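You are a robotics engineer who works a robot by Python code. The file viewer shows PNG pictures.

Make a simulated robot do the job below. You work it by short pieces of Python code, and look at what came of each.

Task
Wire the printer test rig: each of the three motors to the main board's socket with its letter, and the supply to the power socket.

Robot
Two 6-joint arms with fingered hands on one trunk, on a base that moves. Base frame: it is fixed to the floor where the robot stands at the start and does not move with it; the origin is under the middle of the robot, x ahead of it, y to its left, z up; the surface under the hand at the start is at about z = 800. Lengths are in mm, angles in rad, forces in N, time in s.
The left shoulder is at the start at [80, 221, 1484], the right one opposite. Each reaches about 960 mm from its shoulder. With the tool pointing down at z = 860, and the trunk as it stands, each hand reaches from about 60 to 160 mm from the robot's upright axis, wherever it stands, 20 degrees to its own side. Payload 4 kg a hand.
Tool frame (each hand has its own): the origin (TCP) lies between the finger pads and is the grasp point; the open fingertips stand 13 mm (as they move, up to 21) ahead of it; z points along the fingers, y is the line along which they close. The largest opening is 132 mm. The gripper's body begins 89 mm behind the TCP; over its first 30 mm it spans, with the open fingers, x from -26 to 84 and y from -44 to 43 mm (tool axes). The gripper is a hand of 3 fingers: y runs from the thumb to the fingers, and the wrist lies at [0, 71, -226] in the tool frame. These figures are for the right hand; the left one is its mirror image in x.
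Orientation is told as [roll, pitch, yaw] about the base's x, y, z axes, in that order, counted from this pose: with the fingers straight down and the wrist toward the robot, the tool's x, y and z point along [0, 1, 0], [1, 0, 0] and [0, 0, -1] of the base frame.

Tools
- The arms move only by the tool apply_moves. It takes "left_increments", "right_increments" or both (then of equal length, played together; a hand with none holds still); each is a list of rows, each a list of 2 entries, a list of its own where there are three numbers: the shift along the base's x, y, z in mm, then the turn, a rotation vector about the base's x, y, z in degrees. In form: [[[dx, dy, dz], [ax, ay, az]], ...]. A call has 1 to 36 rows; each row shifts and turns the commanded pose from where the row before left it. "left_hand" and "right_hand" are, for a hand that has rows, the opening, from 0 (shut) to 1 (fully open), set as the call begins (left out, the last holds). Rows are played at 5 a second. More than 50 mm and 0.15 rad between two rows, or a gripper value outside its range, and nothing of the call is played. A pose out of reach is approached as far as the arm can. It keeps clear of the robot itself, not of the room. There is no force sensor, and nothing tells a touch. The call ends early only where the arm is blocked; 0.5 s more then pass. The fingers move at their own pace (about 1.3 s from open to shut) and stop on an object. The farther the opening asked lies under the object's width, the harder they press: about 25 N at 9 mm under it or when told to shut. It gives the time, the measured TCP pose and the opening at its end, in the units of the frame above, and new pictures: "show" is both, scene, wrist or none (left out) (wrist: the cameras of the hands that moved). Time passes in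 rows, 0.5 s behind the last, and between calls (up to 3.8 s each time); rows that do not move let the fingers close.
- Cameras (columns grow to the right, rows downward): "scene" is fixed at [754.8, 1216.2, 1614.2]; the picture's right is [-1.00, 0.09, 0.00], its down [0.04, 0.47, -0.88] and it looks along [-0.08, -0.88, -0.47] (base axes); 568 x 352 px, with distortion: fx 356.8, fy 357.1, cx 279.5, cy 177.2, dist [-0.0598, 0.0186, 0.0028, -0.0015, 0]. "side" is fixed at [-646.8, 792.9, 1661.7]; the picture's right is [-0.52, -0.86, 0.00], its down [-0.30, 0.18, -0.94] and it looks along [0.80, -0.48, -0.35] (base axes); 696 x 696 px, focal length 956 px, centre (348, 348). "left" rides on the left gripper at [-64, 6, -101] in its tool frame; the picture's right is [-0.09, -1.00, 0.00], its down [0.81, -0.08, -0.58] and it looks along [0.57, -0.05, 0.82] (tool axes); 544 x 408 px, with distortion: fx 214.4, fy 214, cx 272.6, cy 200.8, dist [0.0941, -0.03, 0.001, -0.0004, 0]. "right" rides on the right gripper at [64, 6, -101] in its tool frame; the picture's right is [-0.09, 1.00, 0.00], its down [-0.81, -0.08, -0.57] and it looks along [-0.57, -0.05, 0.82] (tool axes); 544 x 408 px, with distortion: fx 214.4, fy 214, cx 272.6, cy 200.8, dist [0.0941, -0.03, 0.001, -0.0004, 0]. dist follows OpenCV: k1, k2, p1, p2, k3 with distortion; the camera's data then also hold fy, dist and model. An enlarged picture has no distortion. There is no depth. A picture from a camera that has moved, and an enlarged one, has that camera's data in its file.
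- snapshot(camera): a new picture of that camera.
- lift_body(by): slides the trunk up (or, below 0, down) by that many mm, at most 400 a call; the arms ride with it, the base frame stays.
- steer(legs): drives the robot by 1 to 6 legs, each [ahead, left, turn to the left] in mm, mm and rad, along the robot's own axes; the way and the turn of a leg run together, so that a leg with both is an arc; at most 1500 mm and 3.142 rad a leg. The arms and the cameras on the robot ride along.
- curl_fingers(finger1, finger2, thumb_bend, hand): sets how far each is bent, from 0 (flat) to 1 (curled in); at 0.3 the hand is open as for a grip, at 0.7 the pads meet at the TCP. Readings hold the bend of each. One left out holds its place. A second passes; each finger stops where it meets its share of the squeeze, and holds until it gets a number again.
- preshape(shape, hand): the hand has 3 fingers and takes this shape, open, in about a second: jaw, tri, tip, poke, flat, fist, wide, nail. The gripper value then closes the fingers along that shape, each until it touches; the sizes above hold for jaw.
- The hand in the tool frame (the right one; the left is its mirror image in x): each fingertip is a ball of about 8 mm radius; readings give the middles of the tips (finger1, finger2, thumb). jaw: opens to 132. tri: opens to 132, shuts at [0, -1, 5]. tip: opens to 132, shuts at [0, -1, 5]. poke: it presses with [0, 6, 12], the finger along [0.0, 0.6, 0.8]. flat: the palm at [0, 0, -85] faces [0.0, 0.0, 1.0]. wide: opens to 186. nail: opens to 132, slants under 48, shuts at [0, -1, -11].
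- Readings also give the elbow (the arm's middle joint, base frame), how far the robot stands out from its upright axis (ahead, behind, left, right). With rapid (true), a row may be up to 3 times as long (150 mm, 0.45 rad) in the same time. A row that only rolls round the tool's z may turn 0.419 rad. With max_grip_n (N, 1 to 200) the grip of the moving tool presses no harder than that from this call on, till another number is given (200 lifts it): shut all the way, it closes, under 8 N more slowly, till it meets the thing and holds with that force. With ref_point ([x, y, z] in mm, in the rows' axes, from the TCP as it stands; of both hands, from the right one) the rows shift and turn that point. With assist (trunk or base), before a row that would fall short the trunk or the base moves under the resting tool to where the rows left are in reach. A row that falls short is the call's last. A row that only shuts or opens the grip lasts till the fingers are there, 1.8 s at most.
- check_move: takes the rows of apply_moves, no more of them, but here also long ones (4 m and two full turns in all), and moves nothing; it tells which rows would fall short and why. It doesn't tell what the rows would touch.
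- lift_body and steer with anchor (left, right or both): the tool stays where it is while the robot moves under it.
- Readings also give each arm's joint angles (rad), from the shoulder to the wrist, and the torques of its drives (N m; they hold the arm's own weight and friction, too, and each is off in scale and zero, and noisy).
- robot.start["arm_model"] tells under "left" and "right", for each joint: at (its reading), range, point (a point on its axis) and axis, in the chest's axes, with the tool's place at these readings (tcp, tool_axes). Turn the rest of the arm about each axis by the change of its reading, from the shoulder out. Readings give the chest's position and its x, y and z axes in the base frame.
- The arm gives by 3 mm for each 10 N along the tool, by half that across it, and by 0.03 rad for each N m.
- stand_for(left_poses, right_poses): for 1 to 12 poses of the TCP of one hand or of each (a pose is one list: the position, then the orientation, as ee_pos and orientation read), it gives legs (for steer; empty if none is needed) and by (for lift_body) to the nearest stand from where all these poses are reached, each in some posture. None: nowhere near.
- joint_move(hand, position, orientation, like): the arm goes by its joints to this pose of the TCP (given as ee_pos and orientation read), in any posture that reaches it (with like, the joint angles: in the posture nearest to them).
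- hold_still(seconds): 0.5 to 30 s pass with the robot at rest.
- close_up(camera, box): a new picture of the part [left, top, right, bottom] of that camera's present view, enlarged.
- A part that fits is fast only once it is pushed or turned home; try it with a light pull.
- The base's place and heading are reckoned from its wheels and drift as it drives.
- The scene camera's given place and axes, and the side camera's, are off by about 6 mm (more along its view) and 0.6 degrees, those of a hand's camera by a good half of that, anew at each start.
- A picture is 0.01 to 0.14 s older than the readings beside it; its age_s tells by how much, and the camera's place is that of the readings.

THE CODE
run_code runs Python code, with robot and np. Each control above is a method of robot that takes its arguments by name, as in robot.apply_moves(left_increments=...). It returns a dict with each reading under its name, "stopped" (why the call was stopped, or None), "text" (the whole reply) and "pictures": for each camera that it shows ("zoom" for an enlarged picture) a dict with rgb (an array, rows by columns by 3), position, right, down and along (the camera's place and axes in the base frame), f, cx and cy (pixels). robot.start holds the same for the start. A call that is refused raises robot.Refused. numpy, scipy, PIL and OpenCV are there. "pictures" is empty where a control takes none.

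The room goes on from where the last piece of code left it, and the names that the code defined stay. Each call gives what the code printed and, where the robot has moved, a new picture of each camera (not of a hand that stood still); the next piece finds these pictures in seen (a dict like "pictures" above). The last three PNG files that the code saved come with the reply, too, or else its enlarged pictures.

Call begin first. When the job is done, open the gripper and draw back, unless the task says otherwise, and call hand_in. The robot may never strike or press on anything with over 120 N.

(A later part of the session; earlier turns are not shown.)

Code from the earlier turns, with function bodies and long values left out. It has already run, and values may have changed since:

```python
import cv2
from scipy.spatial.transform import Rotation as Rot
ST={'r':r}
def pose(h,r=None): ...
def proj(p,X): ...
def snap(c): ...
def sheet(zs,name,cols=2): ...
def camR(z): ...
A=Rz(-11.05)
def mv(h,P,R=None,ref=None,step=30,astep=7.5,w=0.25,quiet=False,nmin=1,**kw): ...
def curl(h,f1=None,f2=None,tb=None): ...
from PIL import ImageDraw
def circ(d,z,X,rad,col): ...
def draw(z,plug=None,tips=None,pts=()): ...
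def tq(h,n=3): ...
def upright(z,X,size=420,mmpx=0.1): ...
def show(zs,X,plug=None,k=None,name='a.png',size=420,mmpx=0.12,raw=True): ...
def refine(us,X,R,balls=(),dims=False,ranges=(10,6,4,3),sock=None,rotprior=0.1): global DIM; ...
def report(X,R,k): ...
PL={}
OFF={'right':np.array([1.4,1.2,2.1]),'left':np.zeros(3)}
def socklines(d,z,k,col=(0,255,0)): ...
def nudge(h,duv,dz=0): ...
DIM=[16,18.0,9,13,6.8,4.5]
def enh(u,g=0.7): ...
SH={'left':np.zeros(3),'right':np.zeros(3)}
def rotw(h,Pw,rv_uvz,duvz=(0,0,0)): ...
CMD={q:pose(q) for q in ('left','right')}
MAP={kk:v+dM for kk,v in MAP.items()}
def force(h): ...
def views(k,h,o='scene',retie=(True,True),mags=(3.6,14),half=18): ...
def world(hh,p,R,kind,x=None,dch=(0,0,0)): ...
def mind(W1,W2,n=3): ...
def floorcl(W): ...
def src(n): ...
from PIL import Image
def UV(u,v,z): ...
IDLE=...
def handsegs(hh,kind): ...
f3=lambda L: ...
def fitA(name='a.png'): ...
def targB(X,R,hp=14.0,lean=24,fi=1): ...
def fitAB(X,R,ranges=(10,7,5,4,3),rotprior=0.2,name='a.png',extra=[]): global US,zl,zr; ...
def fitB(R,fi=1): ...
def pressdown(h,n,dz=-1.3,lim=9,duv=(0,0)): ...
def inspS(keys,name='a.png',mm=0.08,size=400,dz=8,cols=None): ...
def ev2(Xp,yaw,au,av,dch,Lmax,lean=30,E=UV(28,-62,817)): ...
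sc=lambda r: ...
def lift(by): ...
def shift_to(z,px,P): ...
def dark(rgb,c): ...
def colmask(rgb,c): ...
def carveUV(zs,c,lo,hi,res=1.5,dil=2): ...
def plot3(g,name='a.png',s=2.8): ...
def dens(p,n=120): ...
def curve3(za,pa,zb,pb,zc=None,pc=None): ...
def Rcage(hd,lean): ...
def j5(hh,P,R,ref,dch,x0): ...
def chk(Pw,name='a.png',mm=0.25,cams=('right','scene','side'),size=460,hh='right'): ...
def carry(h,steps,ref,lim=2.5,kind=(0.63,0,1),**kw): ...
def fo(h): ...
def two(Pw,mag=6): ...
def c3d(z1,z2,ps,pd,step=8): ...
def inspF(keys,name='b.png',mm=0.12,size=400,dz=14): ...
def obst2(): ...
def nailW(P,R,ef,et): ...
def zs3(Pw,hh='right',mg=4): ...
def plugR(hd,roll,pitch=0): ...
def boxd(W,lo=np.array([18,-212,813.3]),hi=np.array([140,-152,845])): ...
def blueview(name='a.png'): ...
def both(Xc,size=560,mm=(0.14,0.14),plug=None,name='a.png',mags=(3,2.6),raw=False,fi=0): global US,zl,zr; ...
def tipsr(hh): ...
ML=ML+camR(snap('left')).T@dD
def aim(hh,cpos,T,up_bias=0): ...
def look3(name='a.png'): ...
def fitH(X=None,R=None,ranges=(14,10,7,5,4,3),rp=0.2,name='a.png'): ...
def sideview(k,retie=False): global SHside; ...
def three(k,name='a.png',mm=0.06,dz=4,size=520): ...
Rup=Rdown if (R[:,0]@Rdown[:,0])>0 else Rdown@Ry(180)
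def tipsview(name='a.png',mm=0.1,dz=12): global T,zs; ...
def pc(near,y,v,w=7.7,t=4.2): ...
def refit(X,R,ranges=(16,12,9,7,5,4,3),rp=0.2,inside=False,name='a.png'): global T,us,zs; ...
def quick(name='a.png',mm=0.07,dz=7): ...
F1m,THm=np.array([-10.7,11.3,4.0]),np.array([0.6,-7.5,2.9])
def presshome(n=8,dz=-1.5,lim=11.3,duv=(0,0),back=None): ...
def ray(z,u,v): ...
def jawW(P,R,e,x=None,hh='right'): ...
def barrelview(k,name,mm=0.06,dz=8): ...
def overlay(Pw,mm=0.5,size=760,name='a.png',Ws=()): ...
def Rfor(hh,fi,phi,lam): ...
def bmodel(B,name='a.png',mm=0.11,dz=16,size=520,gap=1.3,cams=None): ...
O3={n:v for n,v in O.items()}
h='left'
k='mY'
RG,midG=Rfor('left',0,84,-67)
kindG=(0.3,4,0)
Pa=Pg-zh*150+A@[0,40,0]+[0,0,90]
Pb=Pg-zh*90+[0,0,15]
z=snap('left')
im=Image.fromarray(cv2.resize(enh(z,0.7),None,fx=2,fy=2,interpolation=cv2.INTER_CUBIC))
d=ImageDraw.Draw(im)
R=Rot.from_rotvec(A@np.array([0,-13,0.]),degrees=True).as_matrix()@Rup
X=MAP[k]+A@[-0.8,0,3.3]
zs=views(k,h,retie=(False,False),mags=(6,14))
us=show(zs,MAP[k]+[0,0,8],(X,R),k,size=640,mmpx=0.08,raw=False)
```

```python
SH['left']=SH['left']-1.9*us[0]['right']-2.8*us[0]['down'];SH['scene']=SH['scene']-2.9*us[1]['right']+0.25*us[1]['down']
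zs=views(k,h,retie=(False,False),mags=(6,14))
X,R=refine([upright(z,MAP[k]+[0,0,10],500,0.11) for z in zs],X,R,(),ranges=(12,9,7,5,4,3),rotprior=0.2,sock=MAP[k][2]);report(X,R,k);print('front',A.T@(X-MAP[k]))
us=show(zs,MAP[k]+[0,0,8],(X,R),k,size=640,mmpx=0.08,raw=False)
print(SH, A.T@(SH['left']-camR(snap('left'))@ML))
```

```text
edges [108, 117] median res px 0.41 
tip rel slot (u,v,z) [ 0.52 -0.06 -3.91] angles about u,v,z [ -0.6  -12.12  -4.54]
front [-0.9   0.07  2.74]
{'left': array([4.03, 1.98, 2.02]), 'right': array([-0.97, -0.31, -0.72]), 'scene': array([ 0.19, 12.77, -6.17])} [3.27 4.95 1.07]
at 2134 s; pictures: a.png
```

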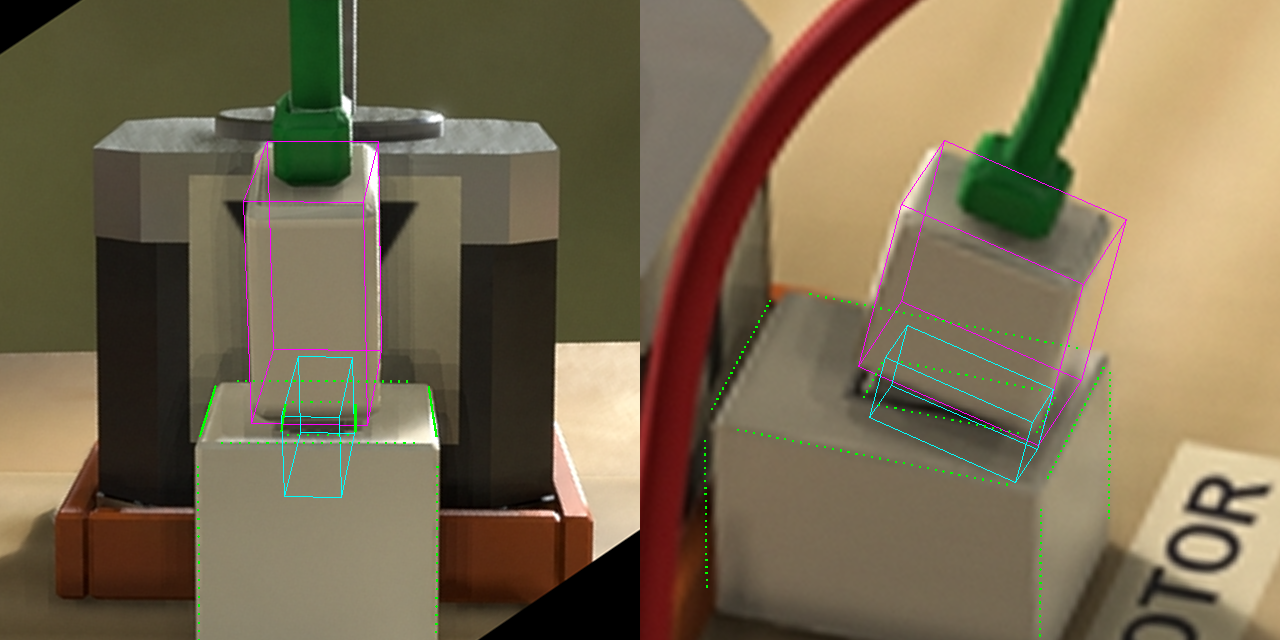

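```python
print(IDLE)
IDLE[0.38]=[tuple((np.array(a)*0.53+np.array(b)*0.47)) for a,b in zip(IDLE[0.45],IDLE[0.3])]
Xg,Rg=X,R
Pg=MAP[k]+A@[-3.6,0,16.7]
for lam in (-67,-64):
  for phi in (84,80):
    R_,m_=Rfor('left',0,phi,lam);zh_=R_[:,2]*[1,1,0];zh_/=np.linalg.norm(zh_)
    for idle in (0.55,0.45,0.38,0.3):
        o=[]
        for back in (60,45,30,15,0,-3.6):
            W=world('left',Pg-R_@m_-zh_*back+[0,0,back*0.1 if back>=0 else -3],R_,(idle,4 if back>=0 else 0,0));c=mind(W,O3,1)[0];o.append((float(c[0]),c[1]+'/'+c[2][:3]))
        print(lam,phi,idle,o,floorcl(W))
```

```text
{0.63: [(20, 5), (33, -16), (41, -49), (25, -100)], 0.55: [(33, 6), (42, -17), (47, -50), (25, -100)], 0.45: [(50, 6.5), (54, -18), (53, -52), (25, -100)], 0.3: [(74, 5), (72, -20), (62, -55), (25, -100)], 0.15: [(91, -2), (83, -27), (66, -58), (25, -100)], 0: [(104, -12), (92, -35), (70, -62), (25, -100)]}
-67 84 0.55 [(20.4, 'f2/gre'), (8.1, 'f2/gre'), (-1.7, 'f2/gre'), (-1.5, 'f2/gre'), (-2.5, 'f2/gre'), (-1.7, 'f2/gre')] (np.float64(11.2), 'cam')
-67 84 0.45 [(16.4, 'f2/gre'), (8.4, 'f2/gre'), (6.5, 'f2/gre'), (3.9, 'f2/gre'), (0.1, 'f2/gre'), (0.2, 'f2/gre')] (np.float64(11.2), 'cam')
-67 84 0.38 [(17.0, 'f2/blu'), (11.6, 'f2/red'), (10.0, 'f2/red'), (6.0, 'f1/blu'), (1.4, 'f2/gre'), (1.6, 'f2/gre')] (np.float64(11.2), 'cam')
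-67 84 0.3 [(6.0, 'f2/red'), (3.0, 'f2/red'), (2.0, 'f2/red'), (2.9, 'f2/red'), (2.5, 'f2/red'), (3.0, 'f2/gre')] (np.float64(11.2), 'cam')
-67 80 0.55 [(21.4, 'f2/gre'), (8.8, 'f2/gre'), (-1.9, 'f2/gre'), (-2.2, 'f2/gre'), (-3.6, 'f2/gre'), (-2.6, 'f2/gre')] (np.float64(11.2), 'cam')
-67 80 0.45 [(16.8, 'f2/gre'), (8.0, 'f2/gre'), (5.4, 'f2/gre'), (2.7, 'f2/gre'), (0.0, 'f2/gre'), (-0.4, 'f2/gre')] (np.float64(11.2), 'cam')
-67 80 0.38 [(17.2, 'f2/gre'), (12.0, 'f2/gre'), (9.1, 'f2/gre'), (5.7, 'f2/gre'), (0.9, 'f2/gre'), (0.9, 'f2/gre')] (np.float64(11.2), 'cam')
-67 80 0.3 [(8.6, 'f2/red'), (6.2, 'f2/red'), (3.9, 'f2/red'), (4.8, 'f2/red'), (2.3, 'f2/gre'), (2.4, 'f2/gre')] (np.float64(11.2), 'cam')
-64 84 0.55 [(19.4, 'f2/gre'), (7.3, 'f2/gre'), (-2.1, 'f2/gre'), (-2.1, 'f2/gre'), (-4.1, 'f2/gre'), (-4.1, 'f2/gre')] (np.float64(17.9), 'cam')
-64 84 0.45 [(15.4, 'f2/gre'), (8.1, 'f2/gre'), (6.0, 'f2/gre'), (2.6, 'f2/gre'), (-2.3, 'f2/gre'), (-2.5, 'f2/gre')] (np.float64(17.9), 'cam')
-64 84 0.38 [(15.8, 'f2/blu'), (10.8, 'f2/red'), (8.9, 'f2/red'), (5.0, 'f2/red'), (-1.1, 'f2/gre'), (-1.2, 'f2/gre')] (np.float64(17.9), 'cam')
-64 84 0.3 [(6.0, 'f2/red'), (1.7, 'f2/red'), (1.5, 'f2/red'), (0.5, 'f2/red'), (0.1, 'f2/gre'), (0.1, 'f2/gre')] (np.float64(17.9), 'cam')
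-64 80 0.55 [(20.4, 'f2/gre'), (7.9, 'f2/gre'), (-2.4, 'f2/gre'), (-3.0, 'f2/gre'), (-4.5, 'f2/gre'), (-4.5, 'f2/gre')] (np.float64(17.9), 'cam')
-64 80 0.45 [(15.8, 'f2/gre'), (7.6, 'f2/gre'), (5.3, 'f2/gre'), (1.7, 'f2/gre'), (-2.9, 'f2/gre'), (-2.8, 'f2/gre')] (np.float64(17.9), 'cam')
-64 80 0.38 [(16.4, 'f2/gre'), (11.9, 'f2/gre'), (8.1, 'f2/gre'), (4.2, 'f2/gre'), (-1.8, 'f2/gre'), (-1.7, 'f2/gre')] (np.float64(17.9), 'cam')
-64 80 0.3 [(8.8, 'f2/red'), (4.9, 'f2/red'), (3.6, 'f2/red'), (3.6, 'f2/red'), (-0.5, 'f2/gre'), (-0.4, 'f2/gre')] (np.float64(17.9), 'cam')
at 2134 s; pictures: none, as the robot has not moved
```

```python
RG,midG=Rfor('left',0,84,-66);zh=RG[:,2]*[1,1,0];zh/=np.linalg.norm(zh)
OFF['left']=A@np.array([1.5,3.0,1.0])
curl('left',f2=0.37)
mv('left',Pg-zh*58+[0,0,7]-OFF['left'],RG,ref=midG,step=12,quiet=True)
mv('left',Pg-zh*28+[0,0,3]-OFF['left'],RG,ref=midG,step=8)
def gview(name='a.png',mm=0.1,size=640,c=(-8,0,12),plug=None,mags=(3.2,12)):
    zs=views(k,h,retie=(False,False),mags=mags);p,Rc=CMD[h];T=[p+OFF[h]+Rc@np.array(t) for t in ST['r'][h+'_fingertips']];ims=[];us=[]
    for z in zs:
        u=upright(z,MAP[k]+A@np.array(c,float),size,mm);us.append(u);im=Image.fromarray(draw({**u,'rgb':enh(u,0.75)},plug));d=ImageDraw.Draw(im);socklines(d,u,k)
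        for i in range(3):circ(d,u,T[i],8,(255,255,0))
        ims.append(np.array(im))
    sheet(ims,name,2);print('tips rel slot',[(A.T@(T[i]-MAP[k])).round(1) for i in (0,2)],ST['r'][h+'_bend']);return us
us=gview(mm=0.13,c=(-12,0,14),mags=(2.5,10))
```

```text
left tips [[-12.1, 20.8, 4.6], [12.2, 61.8, 5.5], [0.7, -16.3, 5.0]] [0.63, 0.37, 0.65]
left pinch [843.74 278.66 860.24] read-cmd [-0.39 -1.07  1.23] q [0.073, 0.059, 0.0, 1.339, -0.531, -0.592, -0.749]
tips rel slot [array([-32.2, -16.1,  24.6]), array([-29.8,  22.2,  16.6])] [0.63, 0.37, 0.65]
at 2137 s; pictures: scene, left, side, a.png
```

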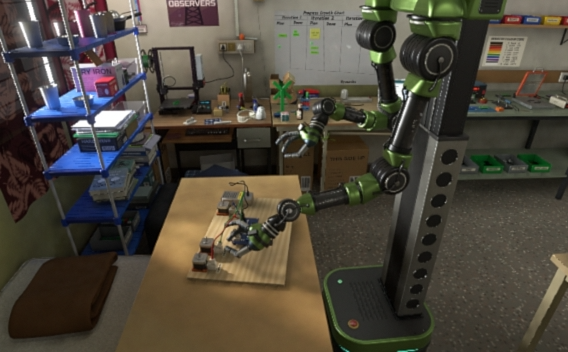

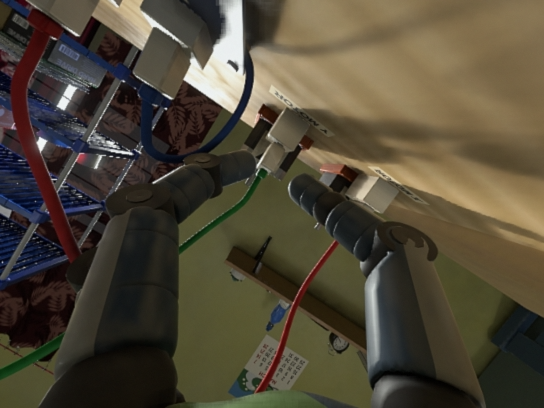

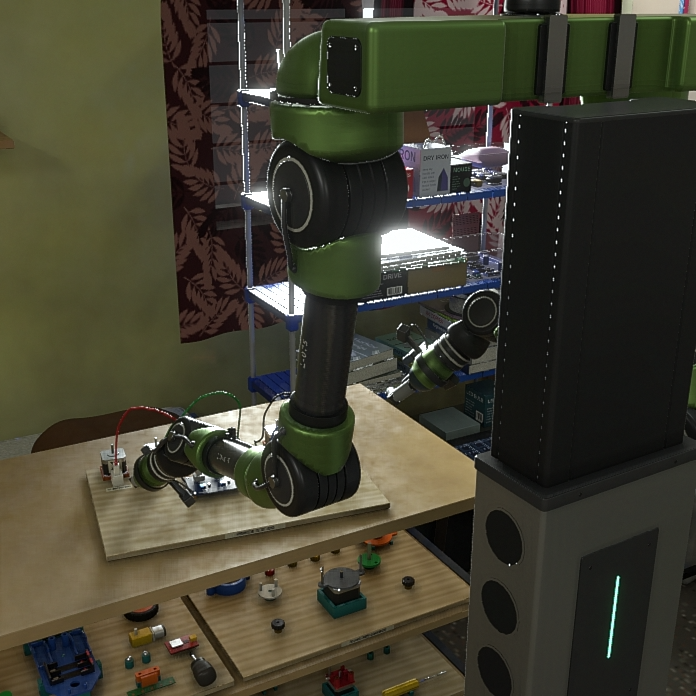

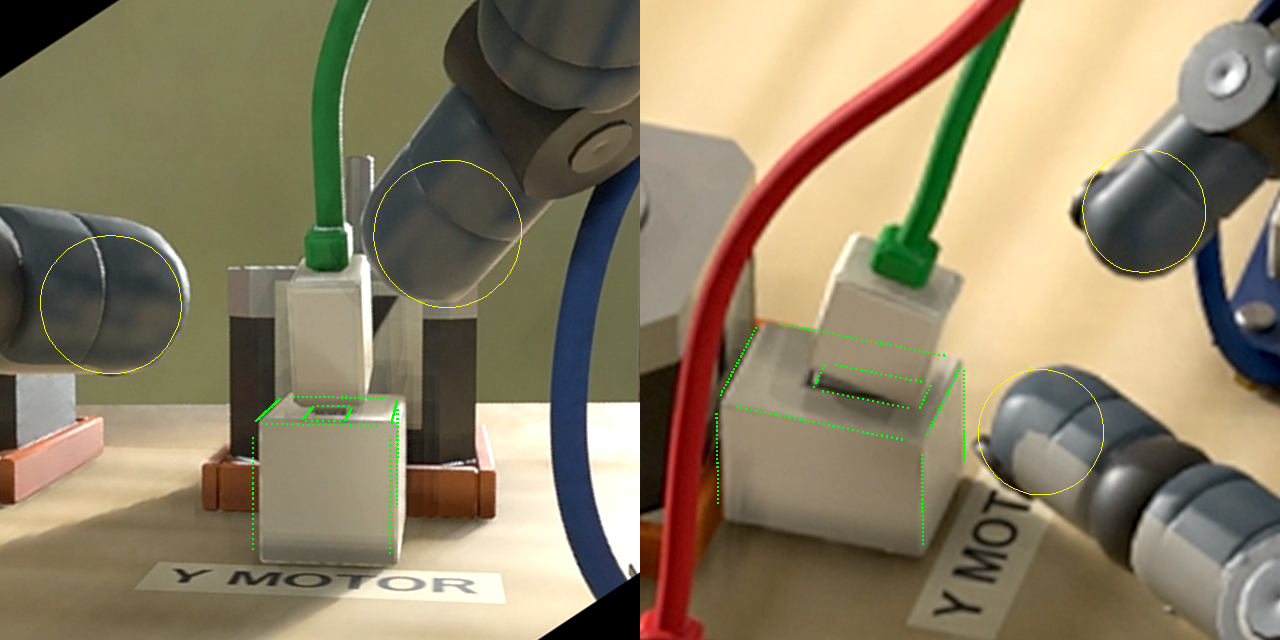

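```python
OFF['left']=A@np.array([0.8,3.9,1.0]);SH['left']=SH['left']+A@[0,0.9,-0.5]
midS=(F1m+THm)/2;print(midS)
mv('left',Pg-OFF['left'],RG,ref=midS,step=6,w=0.15)
curl('left',f1=0.668,tb=0.68)
us=gview(mm=0.08,c=(-2,0,12),mags=(3.6,14))
```

```text
[-5.05  1.9   3.45]
left pinch [871.26 268.07 855.6 ] read-cmd [-0.48 -2.02  0.77] q [0.045, 0.141, 0.0, 1.222, -0.588, -0.578, -0.67]
left tips [[-12.7, 14.9, 4.9], [12.2, 61.8, 5.5], [-0.4, -12.7, 4.3]] [0.66, 0.37, 0.67]
tips rel slot [array([ -4.3, -15.4,  16.5]), array([-2.2, 14.5, 13.1])] [0.66, 0.37, 0.67]
at 2139 s; pictures: scene, left, side, a.png
```

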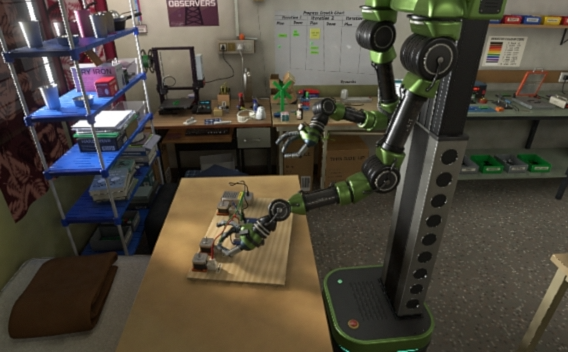

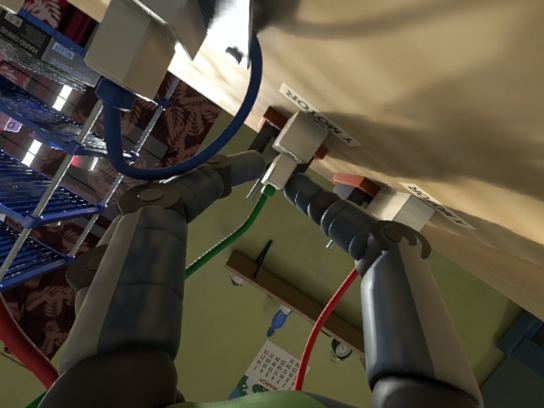

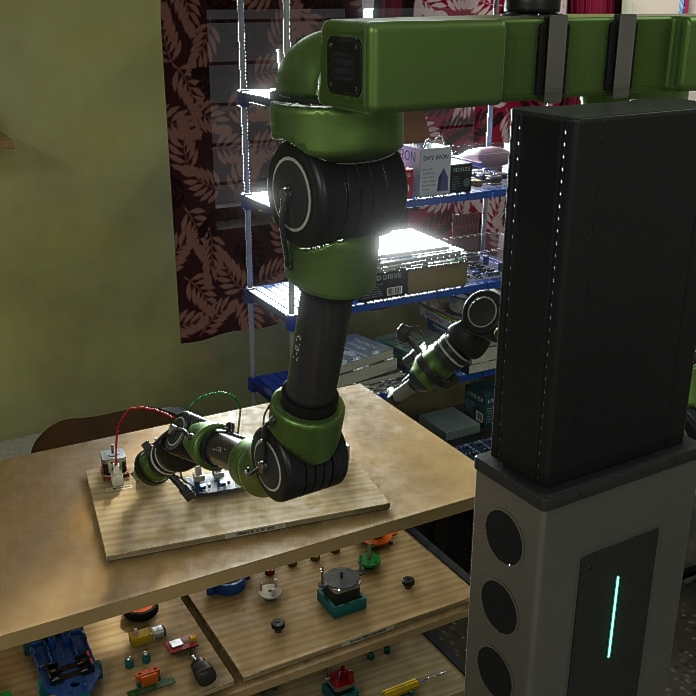

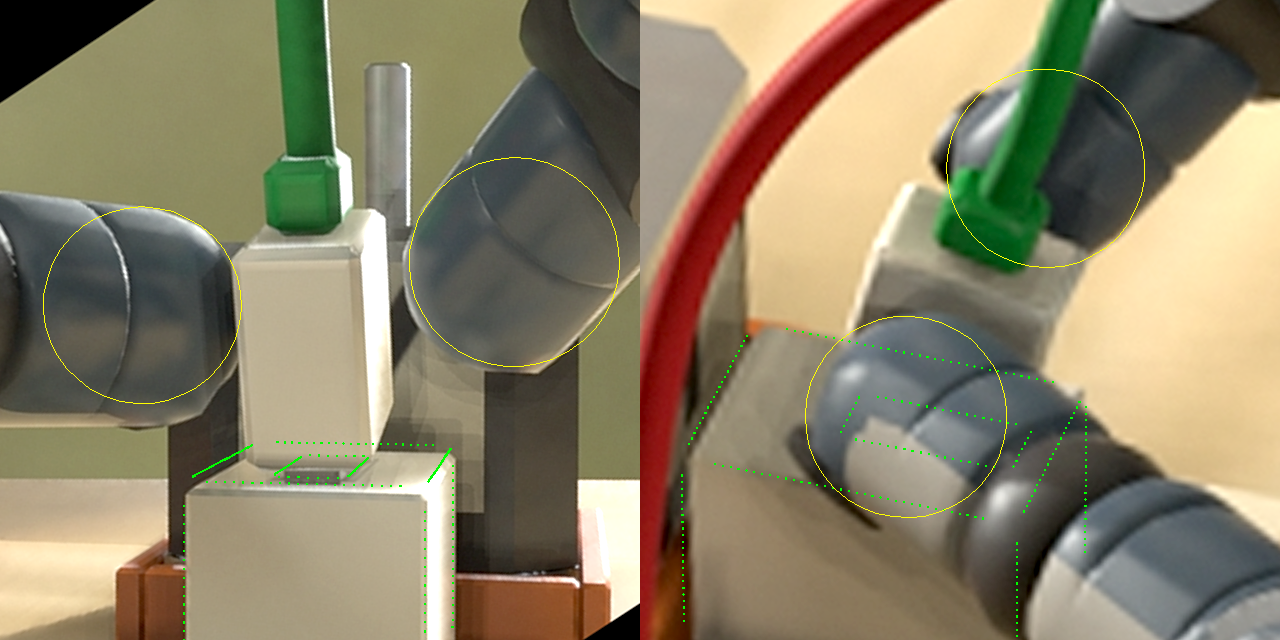

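```python
SH['left']=SH['left']+[0,0,0.6];OFF['left']=OFF['left']+[0,0,0.6]
PL['X']=Xg.copy();nudge(h,(0,0.3),-0.6)
PL['t0']=tq(h,2)
curl('left',f1=0.745,tb=0.714)
us=gview(mm=0.08,c=(-2,0,12),mags=(3.6,14));print(force(h))
```

```text
nudge (0, 0.3) -0.6 read-cmd [ 0.17 -0.7  -0.94] F [-1.92 -0.16  3.9 ]
left tips [[-11.7, 8.9, 4.1], [12.2, 61.8, 5.5], [0.2, -9.3, 4.0]] [0.7, 0.37, 0.7]
tips rel slot [array([-5.2, -9.3, 14.7]), array([-1.9, 12.2, 15.3])] [0.7, 0.37, 0.7]
[-1.42 -0.92 -1.25]
at 2143 s; pictures: scene, left, side, a.png
```

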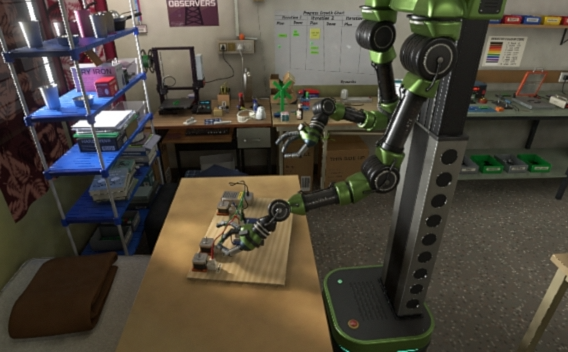

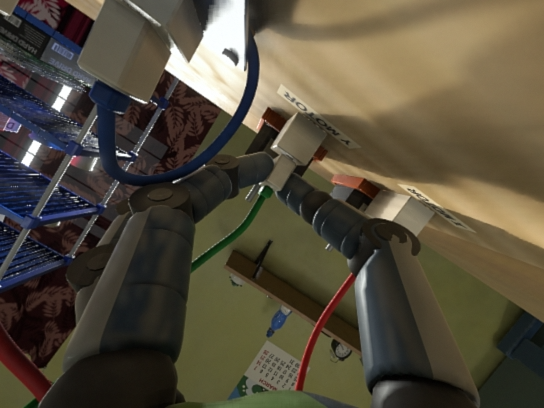

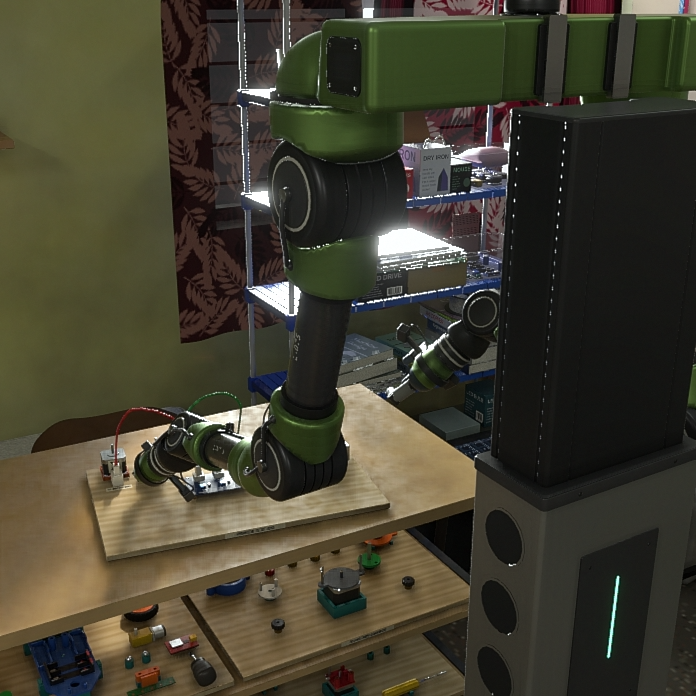

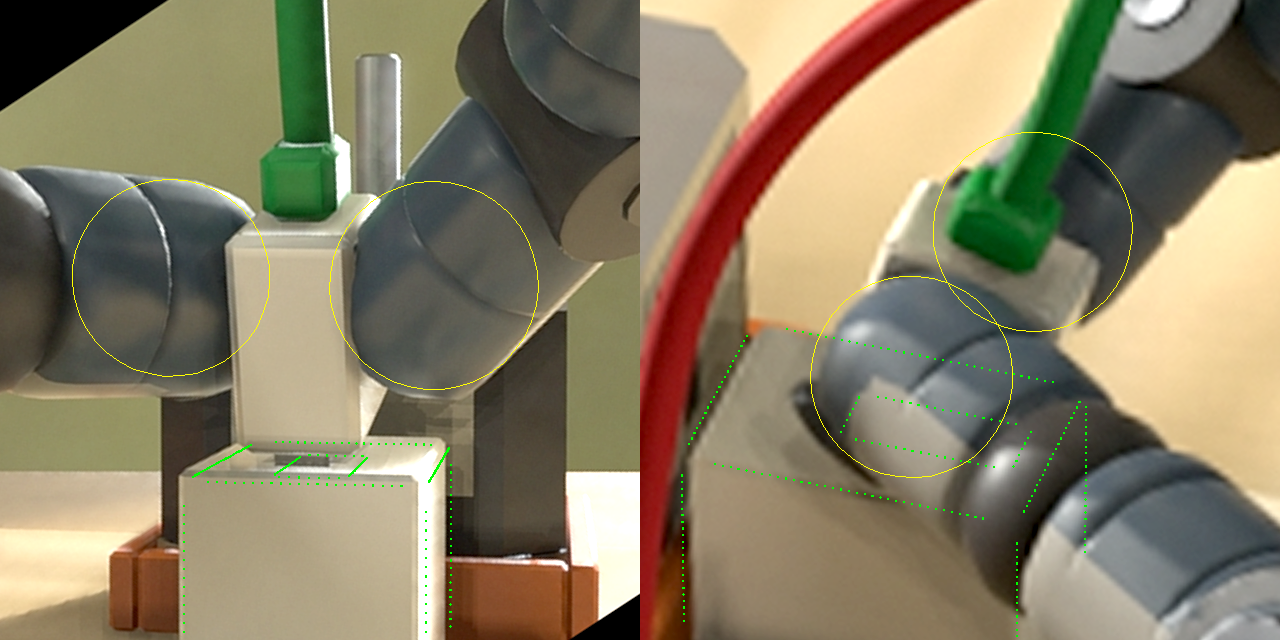

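```python
piv=MAP[k]+[0,0,-1.5]
rotw(h,piv,(0,3.5,0),(1.2,0,-1.2))
nudge(h,(1.5,0),-0.8)
us=gview(mm=0.08,c=(-2,0,12),mags=(3.6,14));print(force(h))
```

```text
rot (0, 3.5, 0) read-cmd [ 0.52 -2.15  0.16] F [-3.65 -1.54  1.96] [[-11.7, 8.9, 4.1], [12.2, 61.8, 5.5], [0.0, -7.2, 3.2]]
nudge (1.5, 0) -0.8 read-cmd [0.4  0.16 1.36] F [-4.87 -1.65  3.67]
tips rel slot [array([ -1.8, -11.2,  13.8]), array([ 1.3, 10.3, 14.6])] [0.69, 0.37, 0.72]
[-6.   -1.88  4.38]
at 2146 s; pictures: scene, left, side, a.png
```

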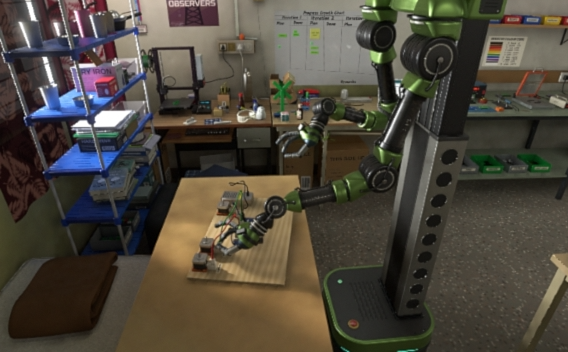

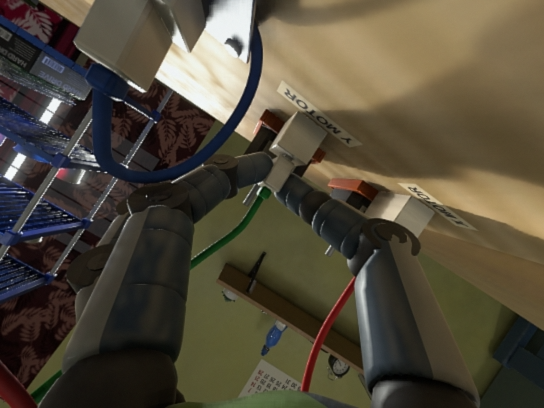

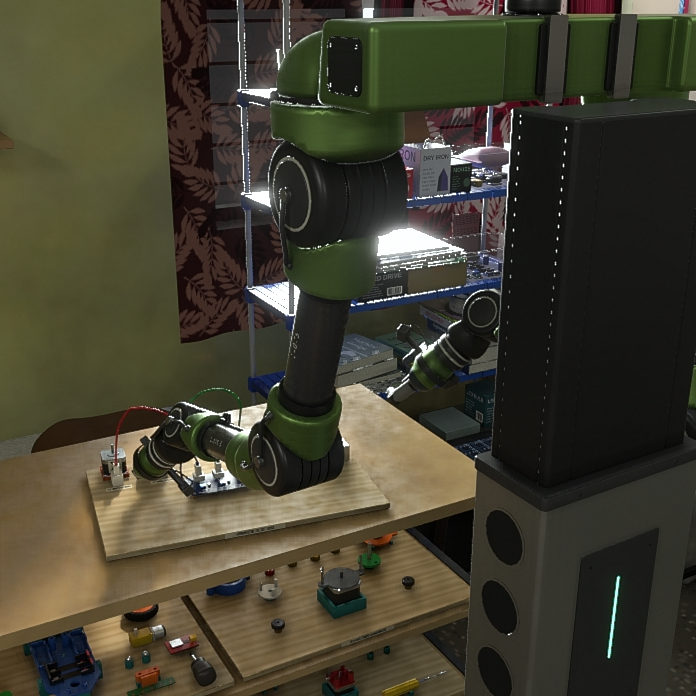

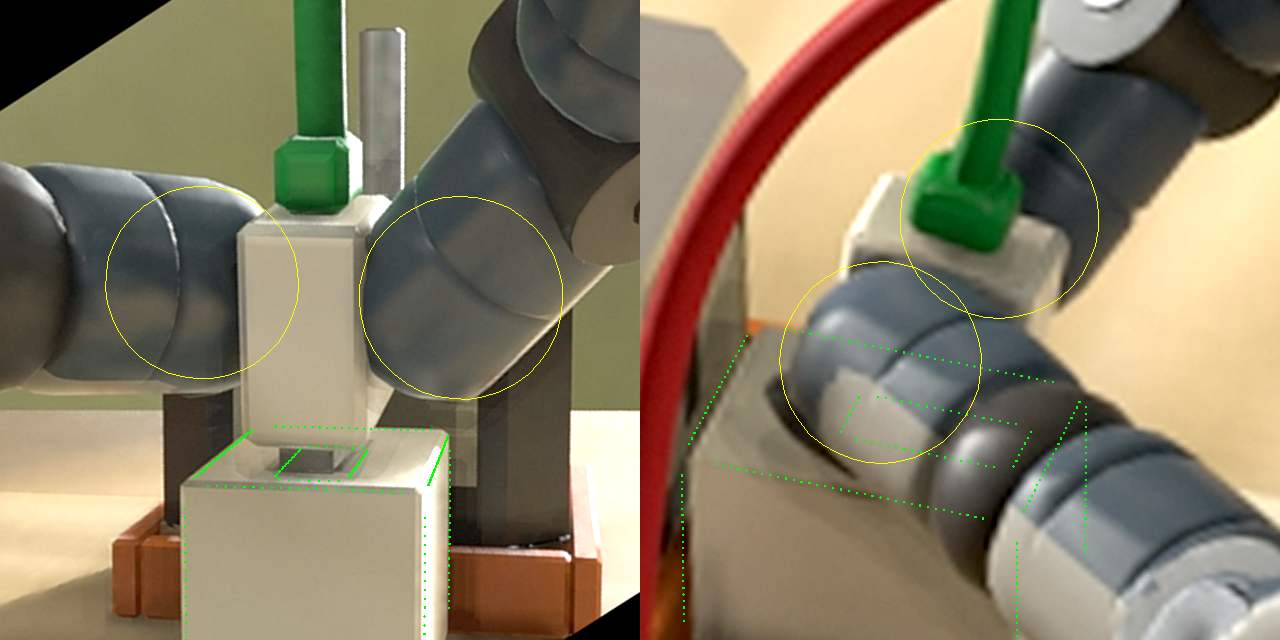

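```python
rotw(h,piv,(0,3.0,0),(0.5,0,-1.5))
nudge(h,(0,0.2),-1.3)
us=gview(mm=0.08,c=(-2,0,12),mags=(3.6,14));print(force(h))
```

```text
rot (0, 3.0, 0) read-cmd [-0.81 -0.31  2.48] F [-6.72 -1.49  6.75] [[-12.1, 10.9, 3.7], [12.2, 61.8, 5.5], [0.0, -7.2, 3.2]]
nudge (0, 0.2) -1.3 read-cmd [-0.5  -0.53  3.68] F [-9.6  -2.36  8.93]
tips rel slot [array([ -0.5, -11. ,  11.1]), array([ 2.6, 10.5, 11.7])] [0.69, 0.37, 0.73]
[-5.66 -1.52  6.47]
at 2148 s; pictures: scene, left, side, a.png
```

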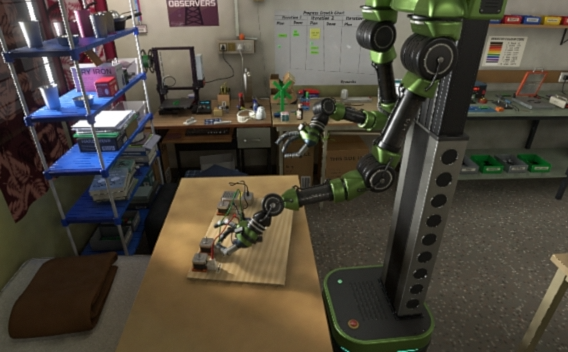

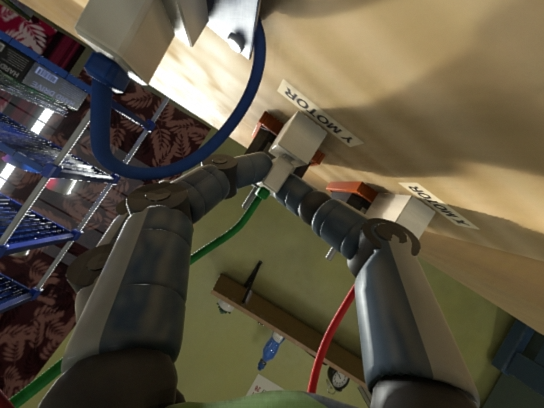

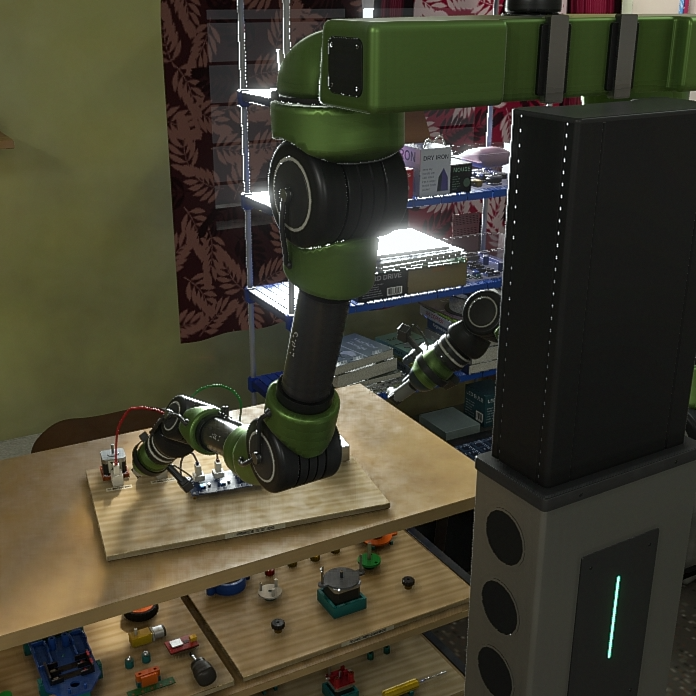

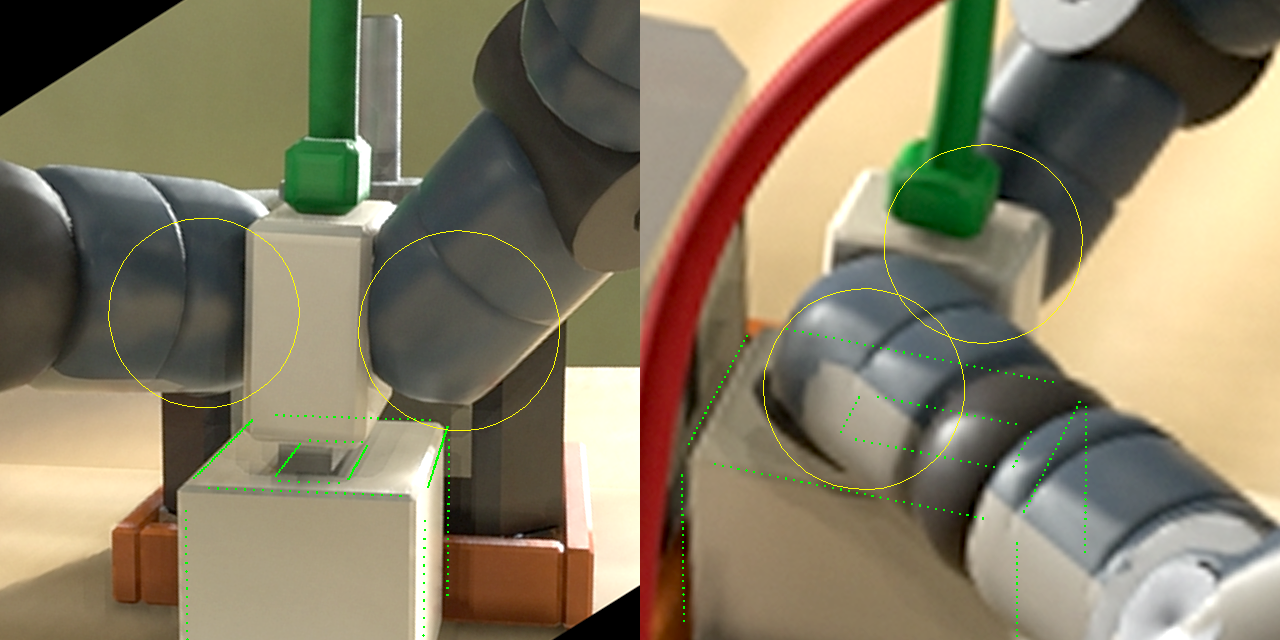

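```python
nudge(h,(0.7,0.8),-1.3);nudge(h,(0,0),-1.5)
us=gview(mm=0.08,c=(-2,0,12),mags=(3.6,14));print(force(h),ST['r'][h+'_fingertips'])
```

```text
nudge (0.7, 0.8) -1.3 read-cmd [-1.03 -2.21  4.1 ] F [-9.27 -2.73 10.19]
nudge (0, 0) -1.5 read-cmd [ 0.03 -1.4   6.  ] F [-7.9  -2.32 11.49]
tips rel slot [array([  1. , -10.7,   8.4]), array([ 2.9,  9.5, 10.8])] [0.68, 0.37, 0.74]
[-7.14 -1.88 10.71] [[-11.9, 11.5, 4.4], [12.2, 61.8, 5.5], [0.3, -4.8, 2.2]]
at 2150 s; pictures: scene, side, a.png
```

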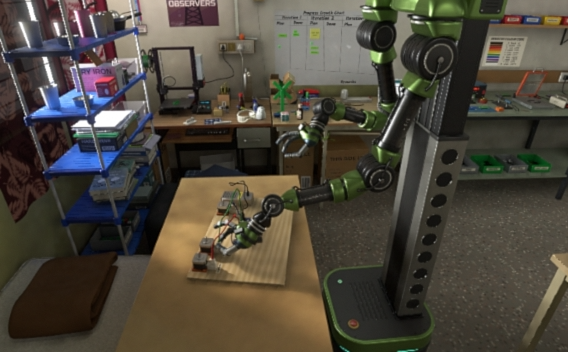

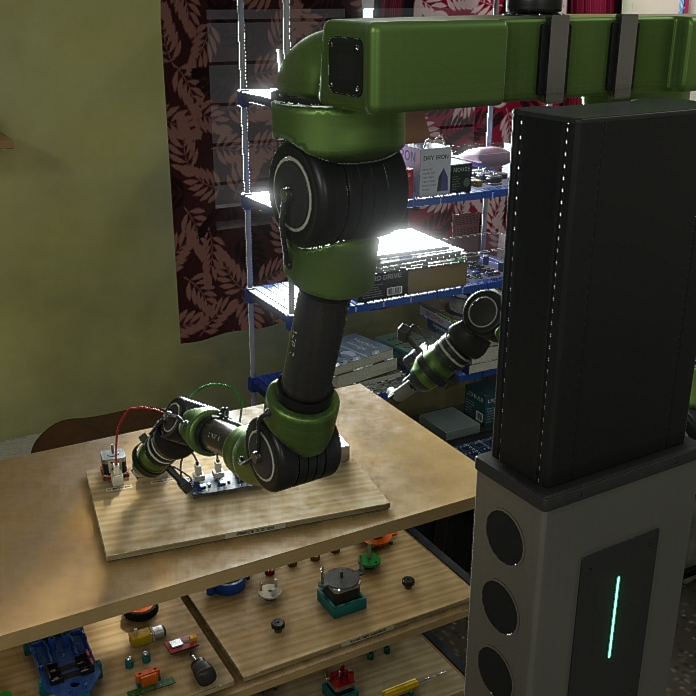

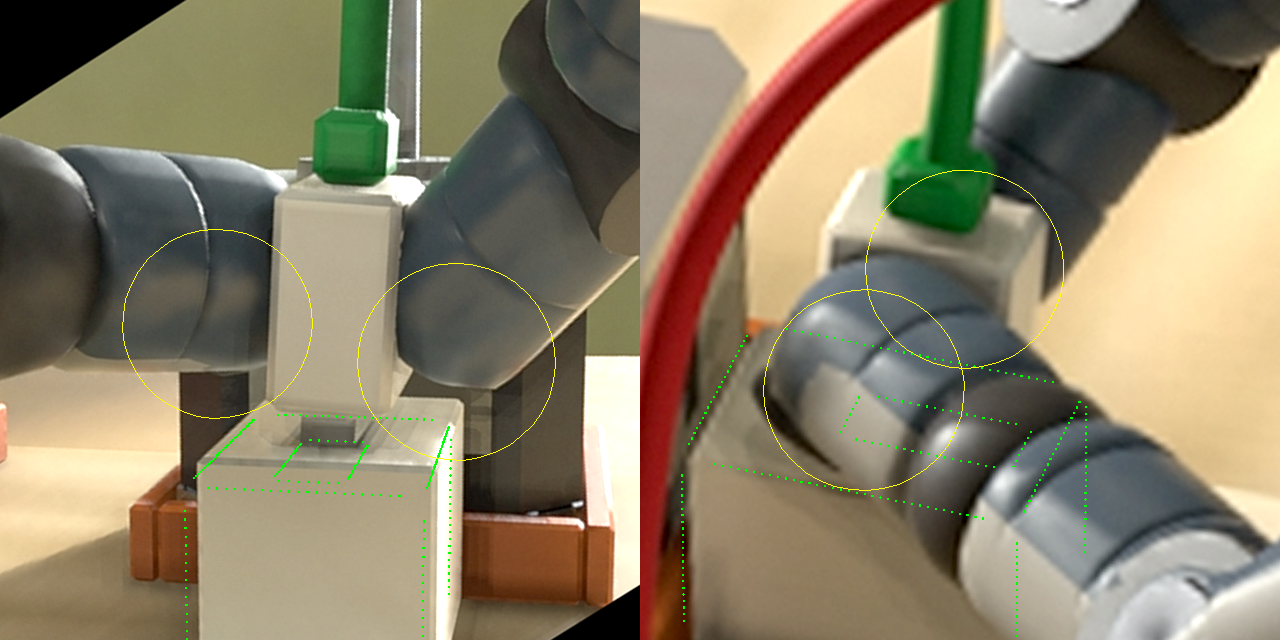

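```python
rotw(h,piv,(-2.5,0,0),(0,1.0,1.0))
us=gview(mm=0.08,c=(-2,0,12),mags=(3.6,14));print(force(h),ST['r'][h+'_fingertips'])
```

```text
rot (-2.5, 0, 0) read-cmd [ 2.2  -3.72  4.54] F [-4.53 -4.93  7.97] [[-11.7, 6.9, 2.2], [12.2, 61.8, 5.5], [0.4, -12.9, 6.8]]
tips rel slot [array([-1.4, -4.9,  8.8]), array([ 5.7, 17.3,  5. ])] [0.71, 0.37, 0.7]
[-3.83 -3.35  3.37] [[-11.7, 6.9, 2.2], [12.2, 61.8, 5.5], [0.4, -12.9, 6.8]]
at 2153 s; pictures: scene, side, a.png
```

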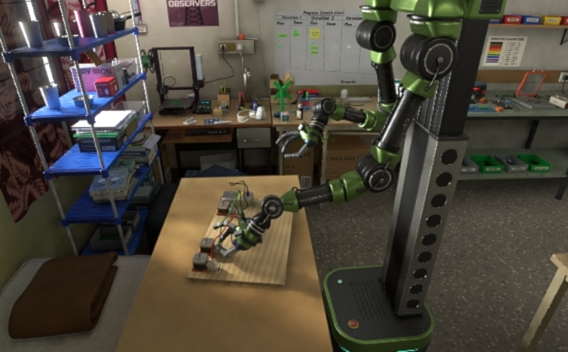

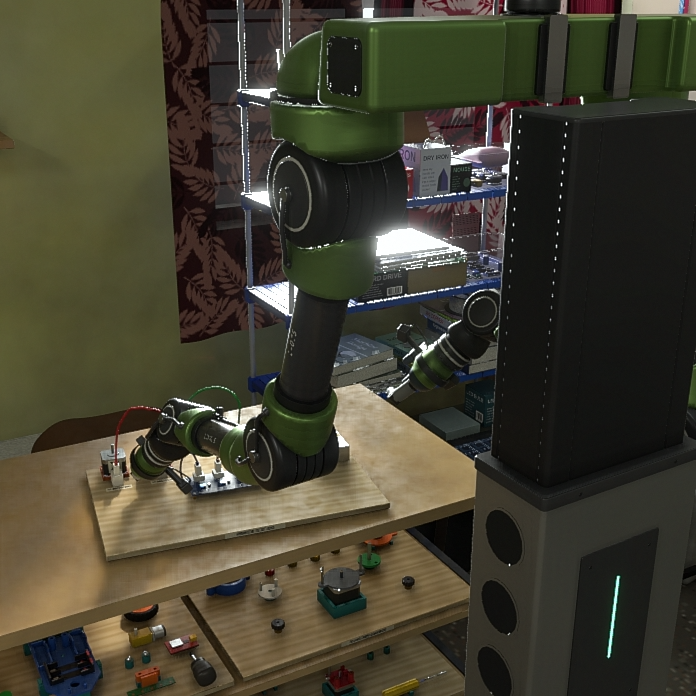

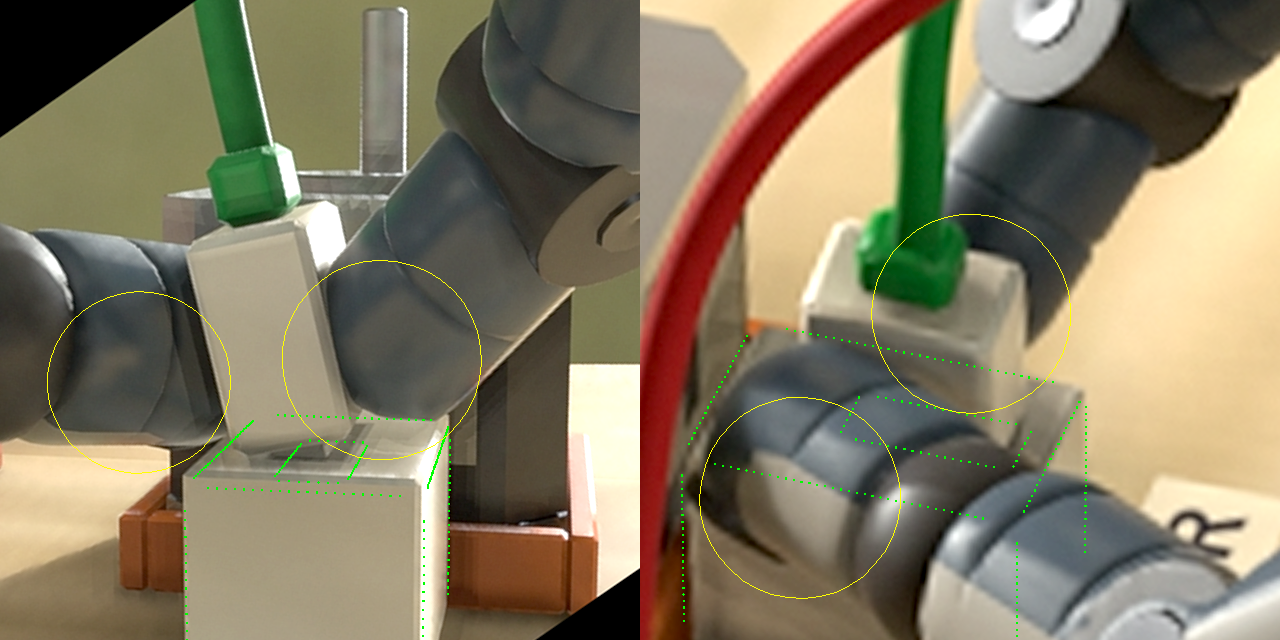

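```python
rotw(h,piv,(2.0,0,0),(-0.8,-2.2,1.0))
us=gview(mm=0.08,c=(-2,0,12),mags=(3.6,14));print(force(h),ST['r'][h+'_fingertips'])
```

```text
rot (2.0, 0, 0) read-cmd [ 0.11  0.29 -0.5 ] F [-4.77  0.16  2.45] [[-12.0, 12.3, 3.4], [12.2, 61.8, 5.5], [0.2, -5.6, 1.9]]
tips rel slot [array([ -0.6, -12.5,  11.3]), array([ 1.7,  9.1, 12.4])] [0.68, 0.37, 0.75]
[-2.57 -3.32  4.61] [[-12.0, 12.3, 3.4], [12.2, 61.8, 5.5], [0.2, -5.6, 1.9]]
at 2155 s; pictures: scene, left, side, a.png
```

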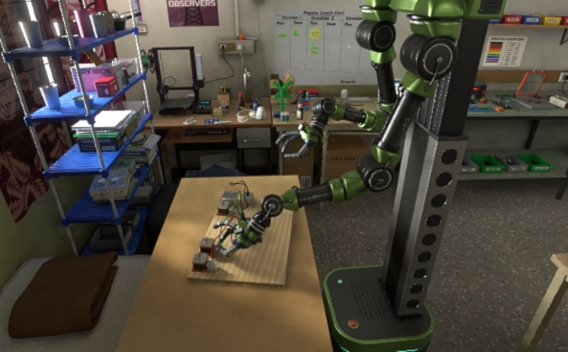

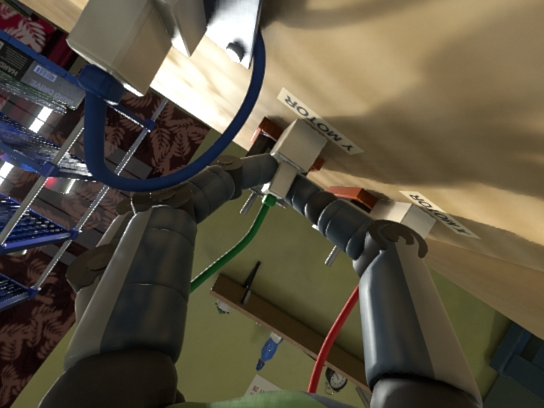

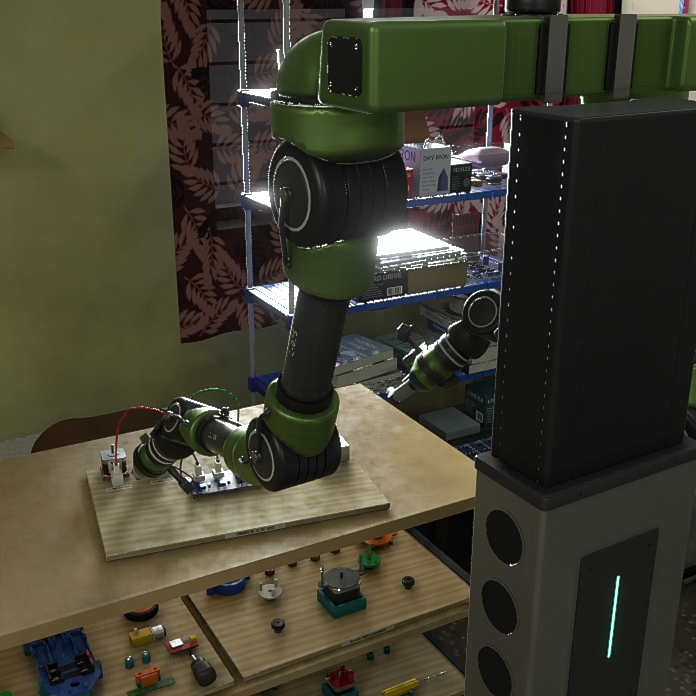

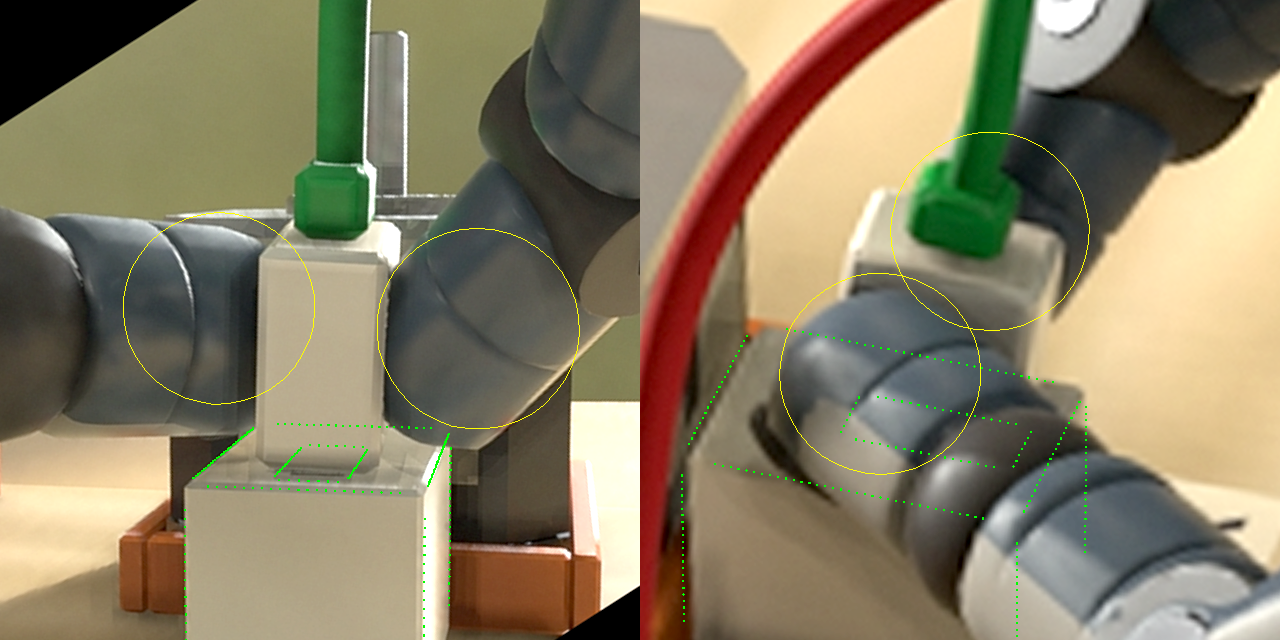

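```python
nudge(h,(1.4,0.2),-1.2);nudge(h,(0.7,0),-1.4)
us=gview(mm=0.08,c=(-2,0,12),mags=(3.6,14));print(force(h),ST['r'][h+'_fingertips'])
```

```text
nudge (1.4, 0.2) -1.2 read-cmd [-0.53 -0.67  1.19] F [-6.36  0.81  4.81]
nudge (0.7, 0) -1.4 read-cmd [ 0.82 -2.29  2.72] F [-7.21 -2.01  9.44]
tips rel slot [array([ 1. , -9.2,  7.2]), array([ 6.5, 14. ,  5.4])] [0.71, 0.37, 0.7]
[-4.35 -0.65  6.92] [[-11.9, 8.8, 3.3], [12.2, 61.8, 5.5], [0.6, -11.4, 5.8]]
at 2158 s; pictures: scene, side, a.png
```

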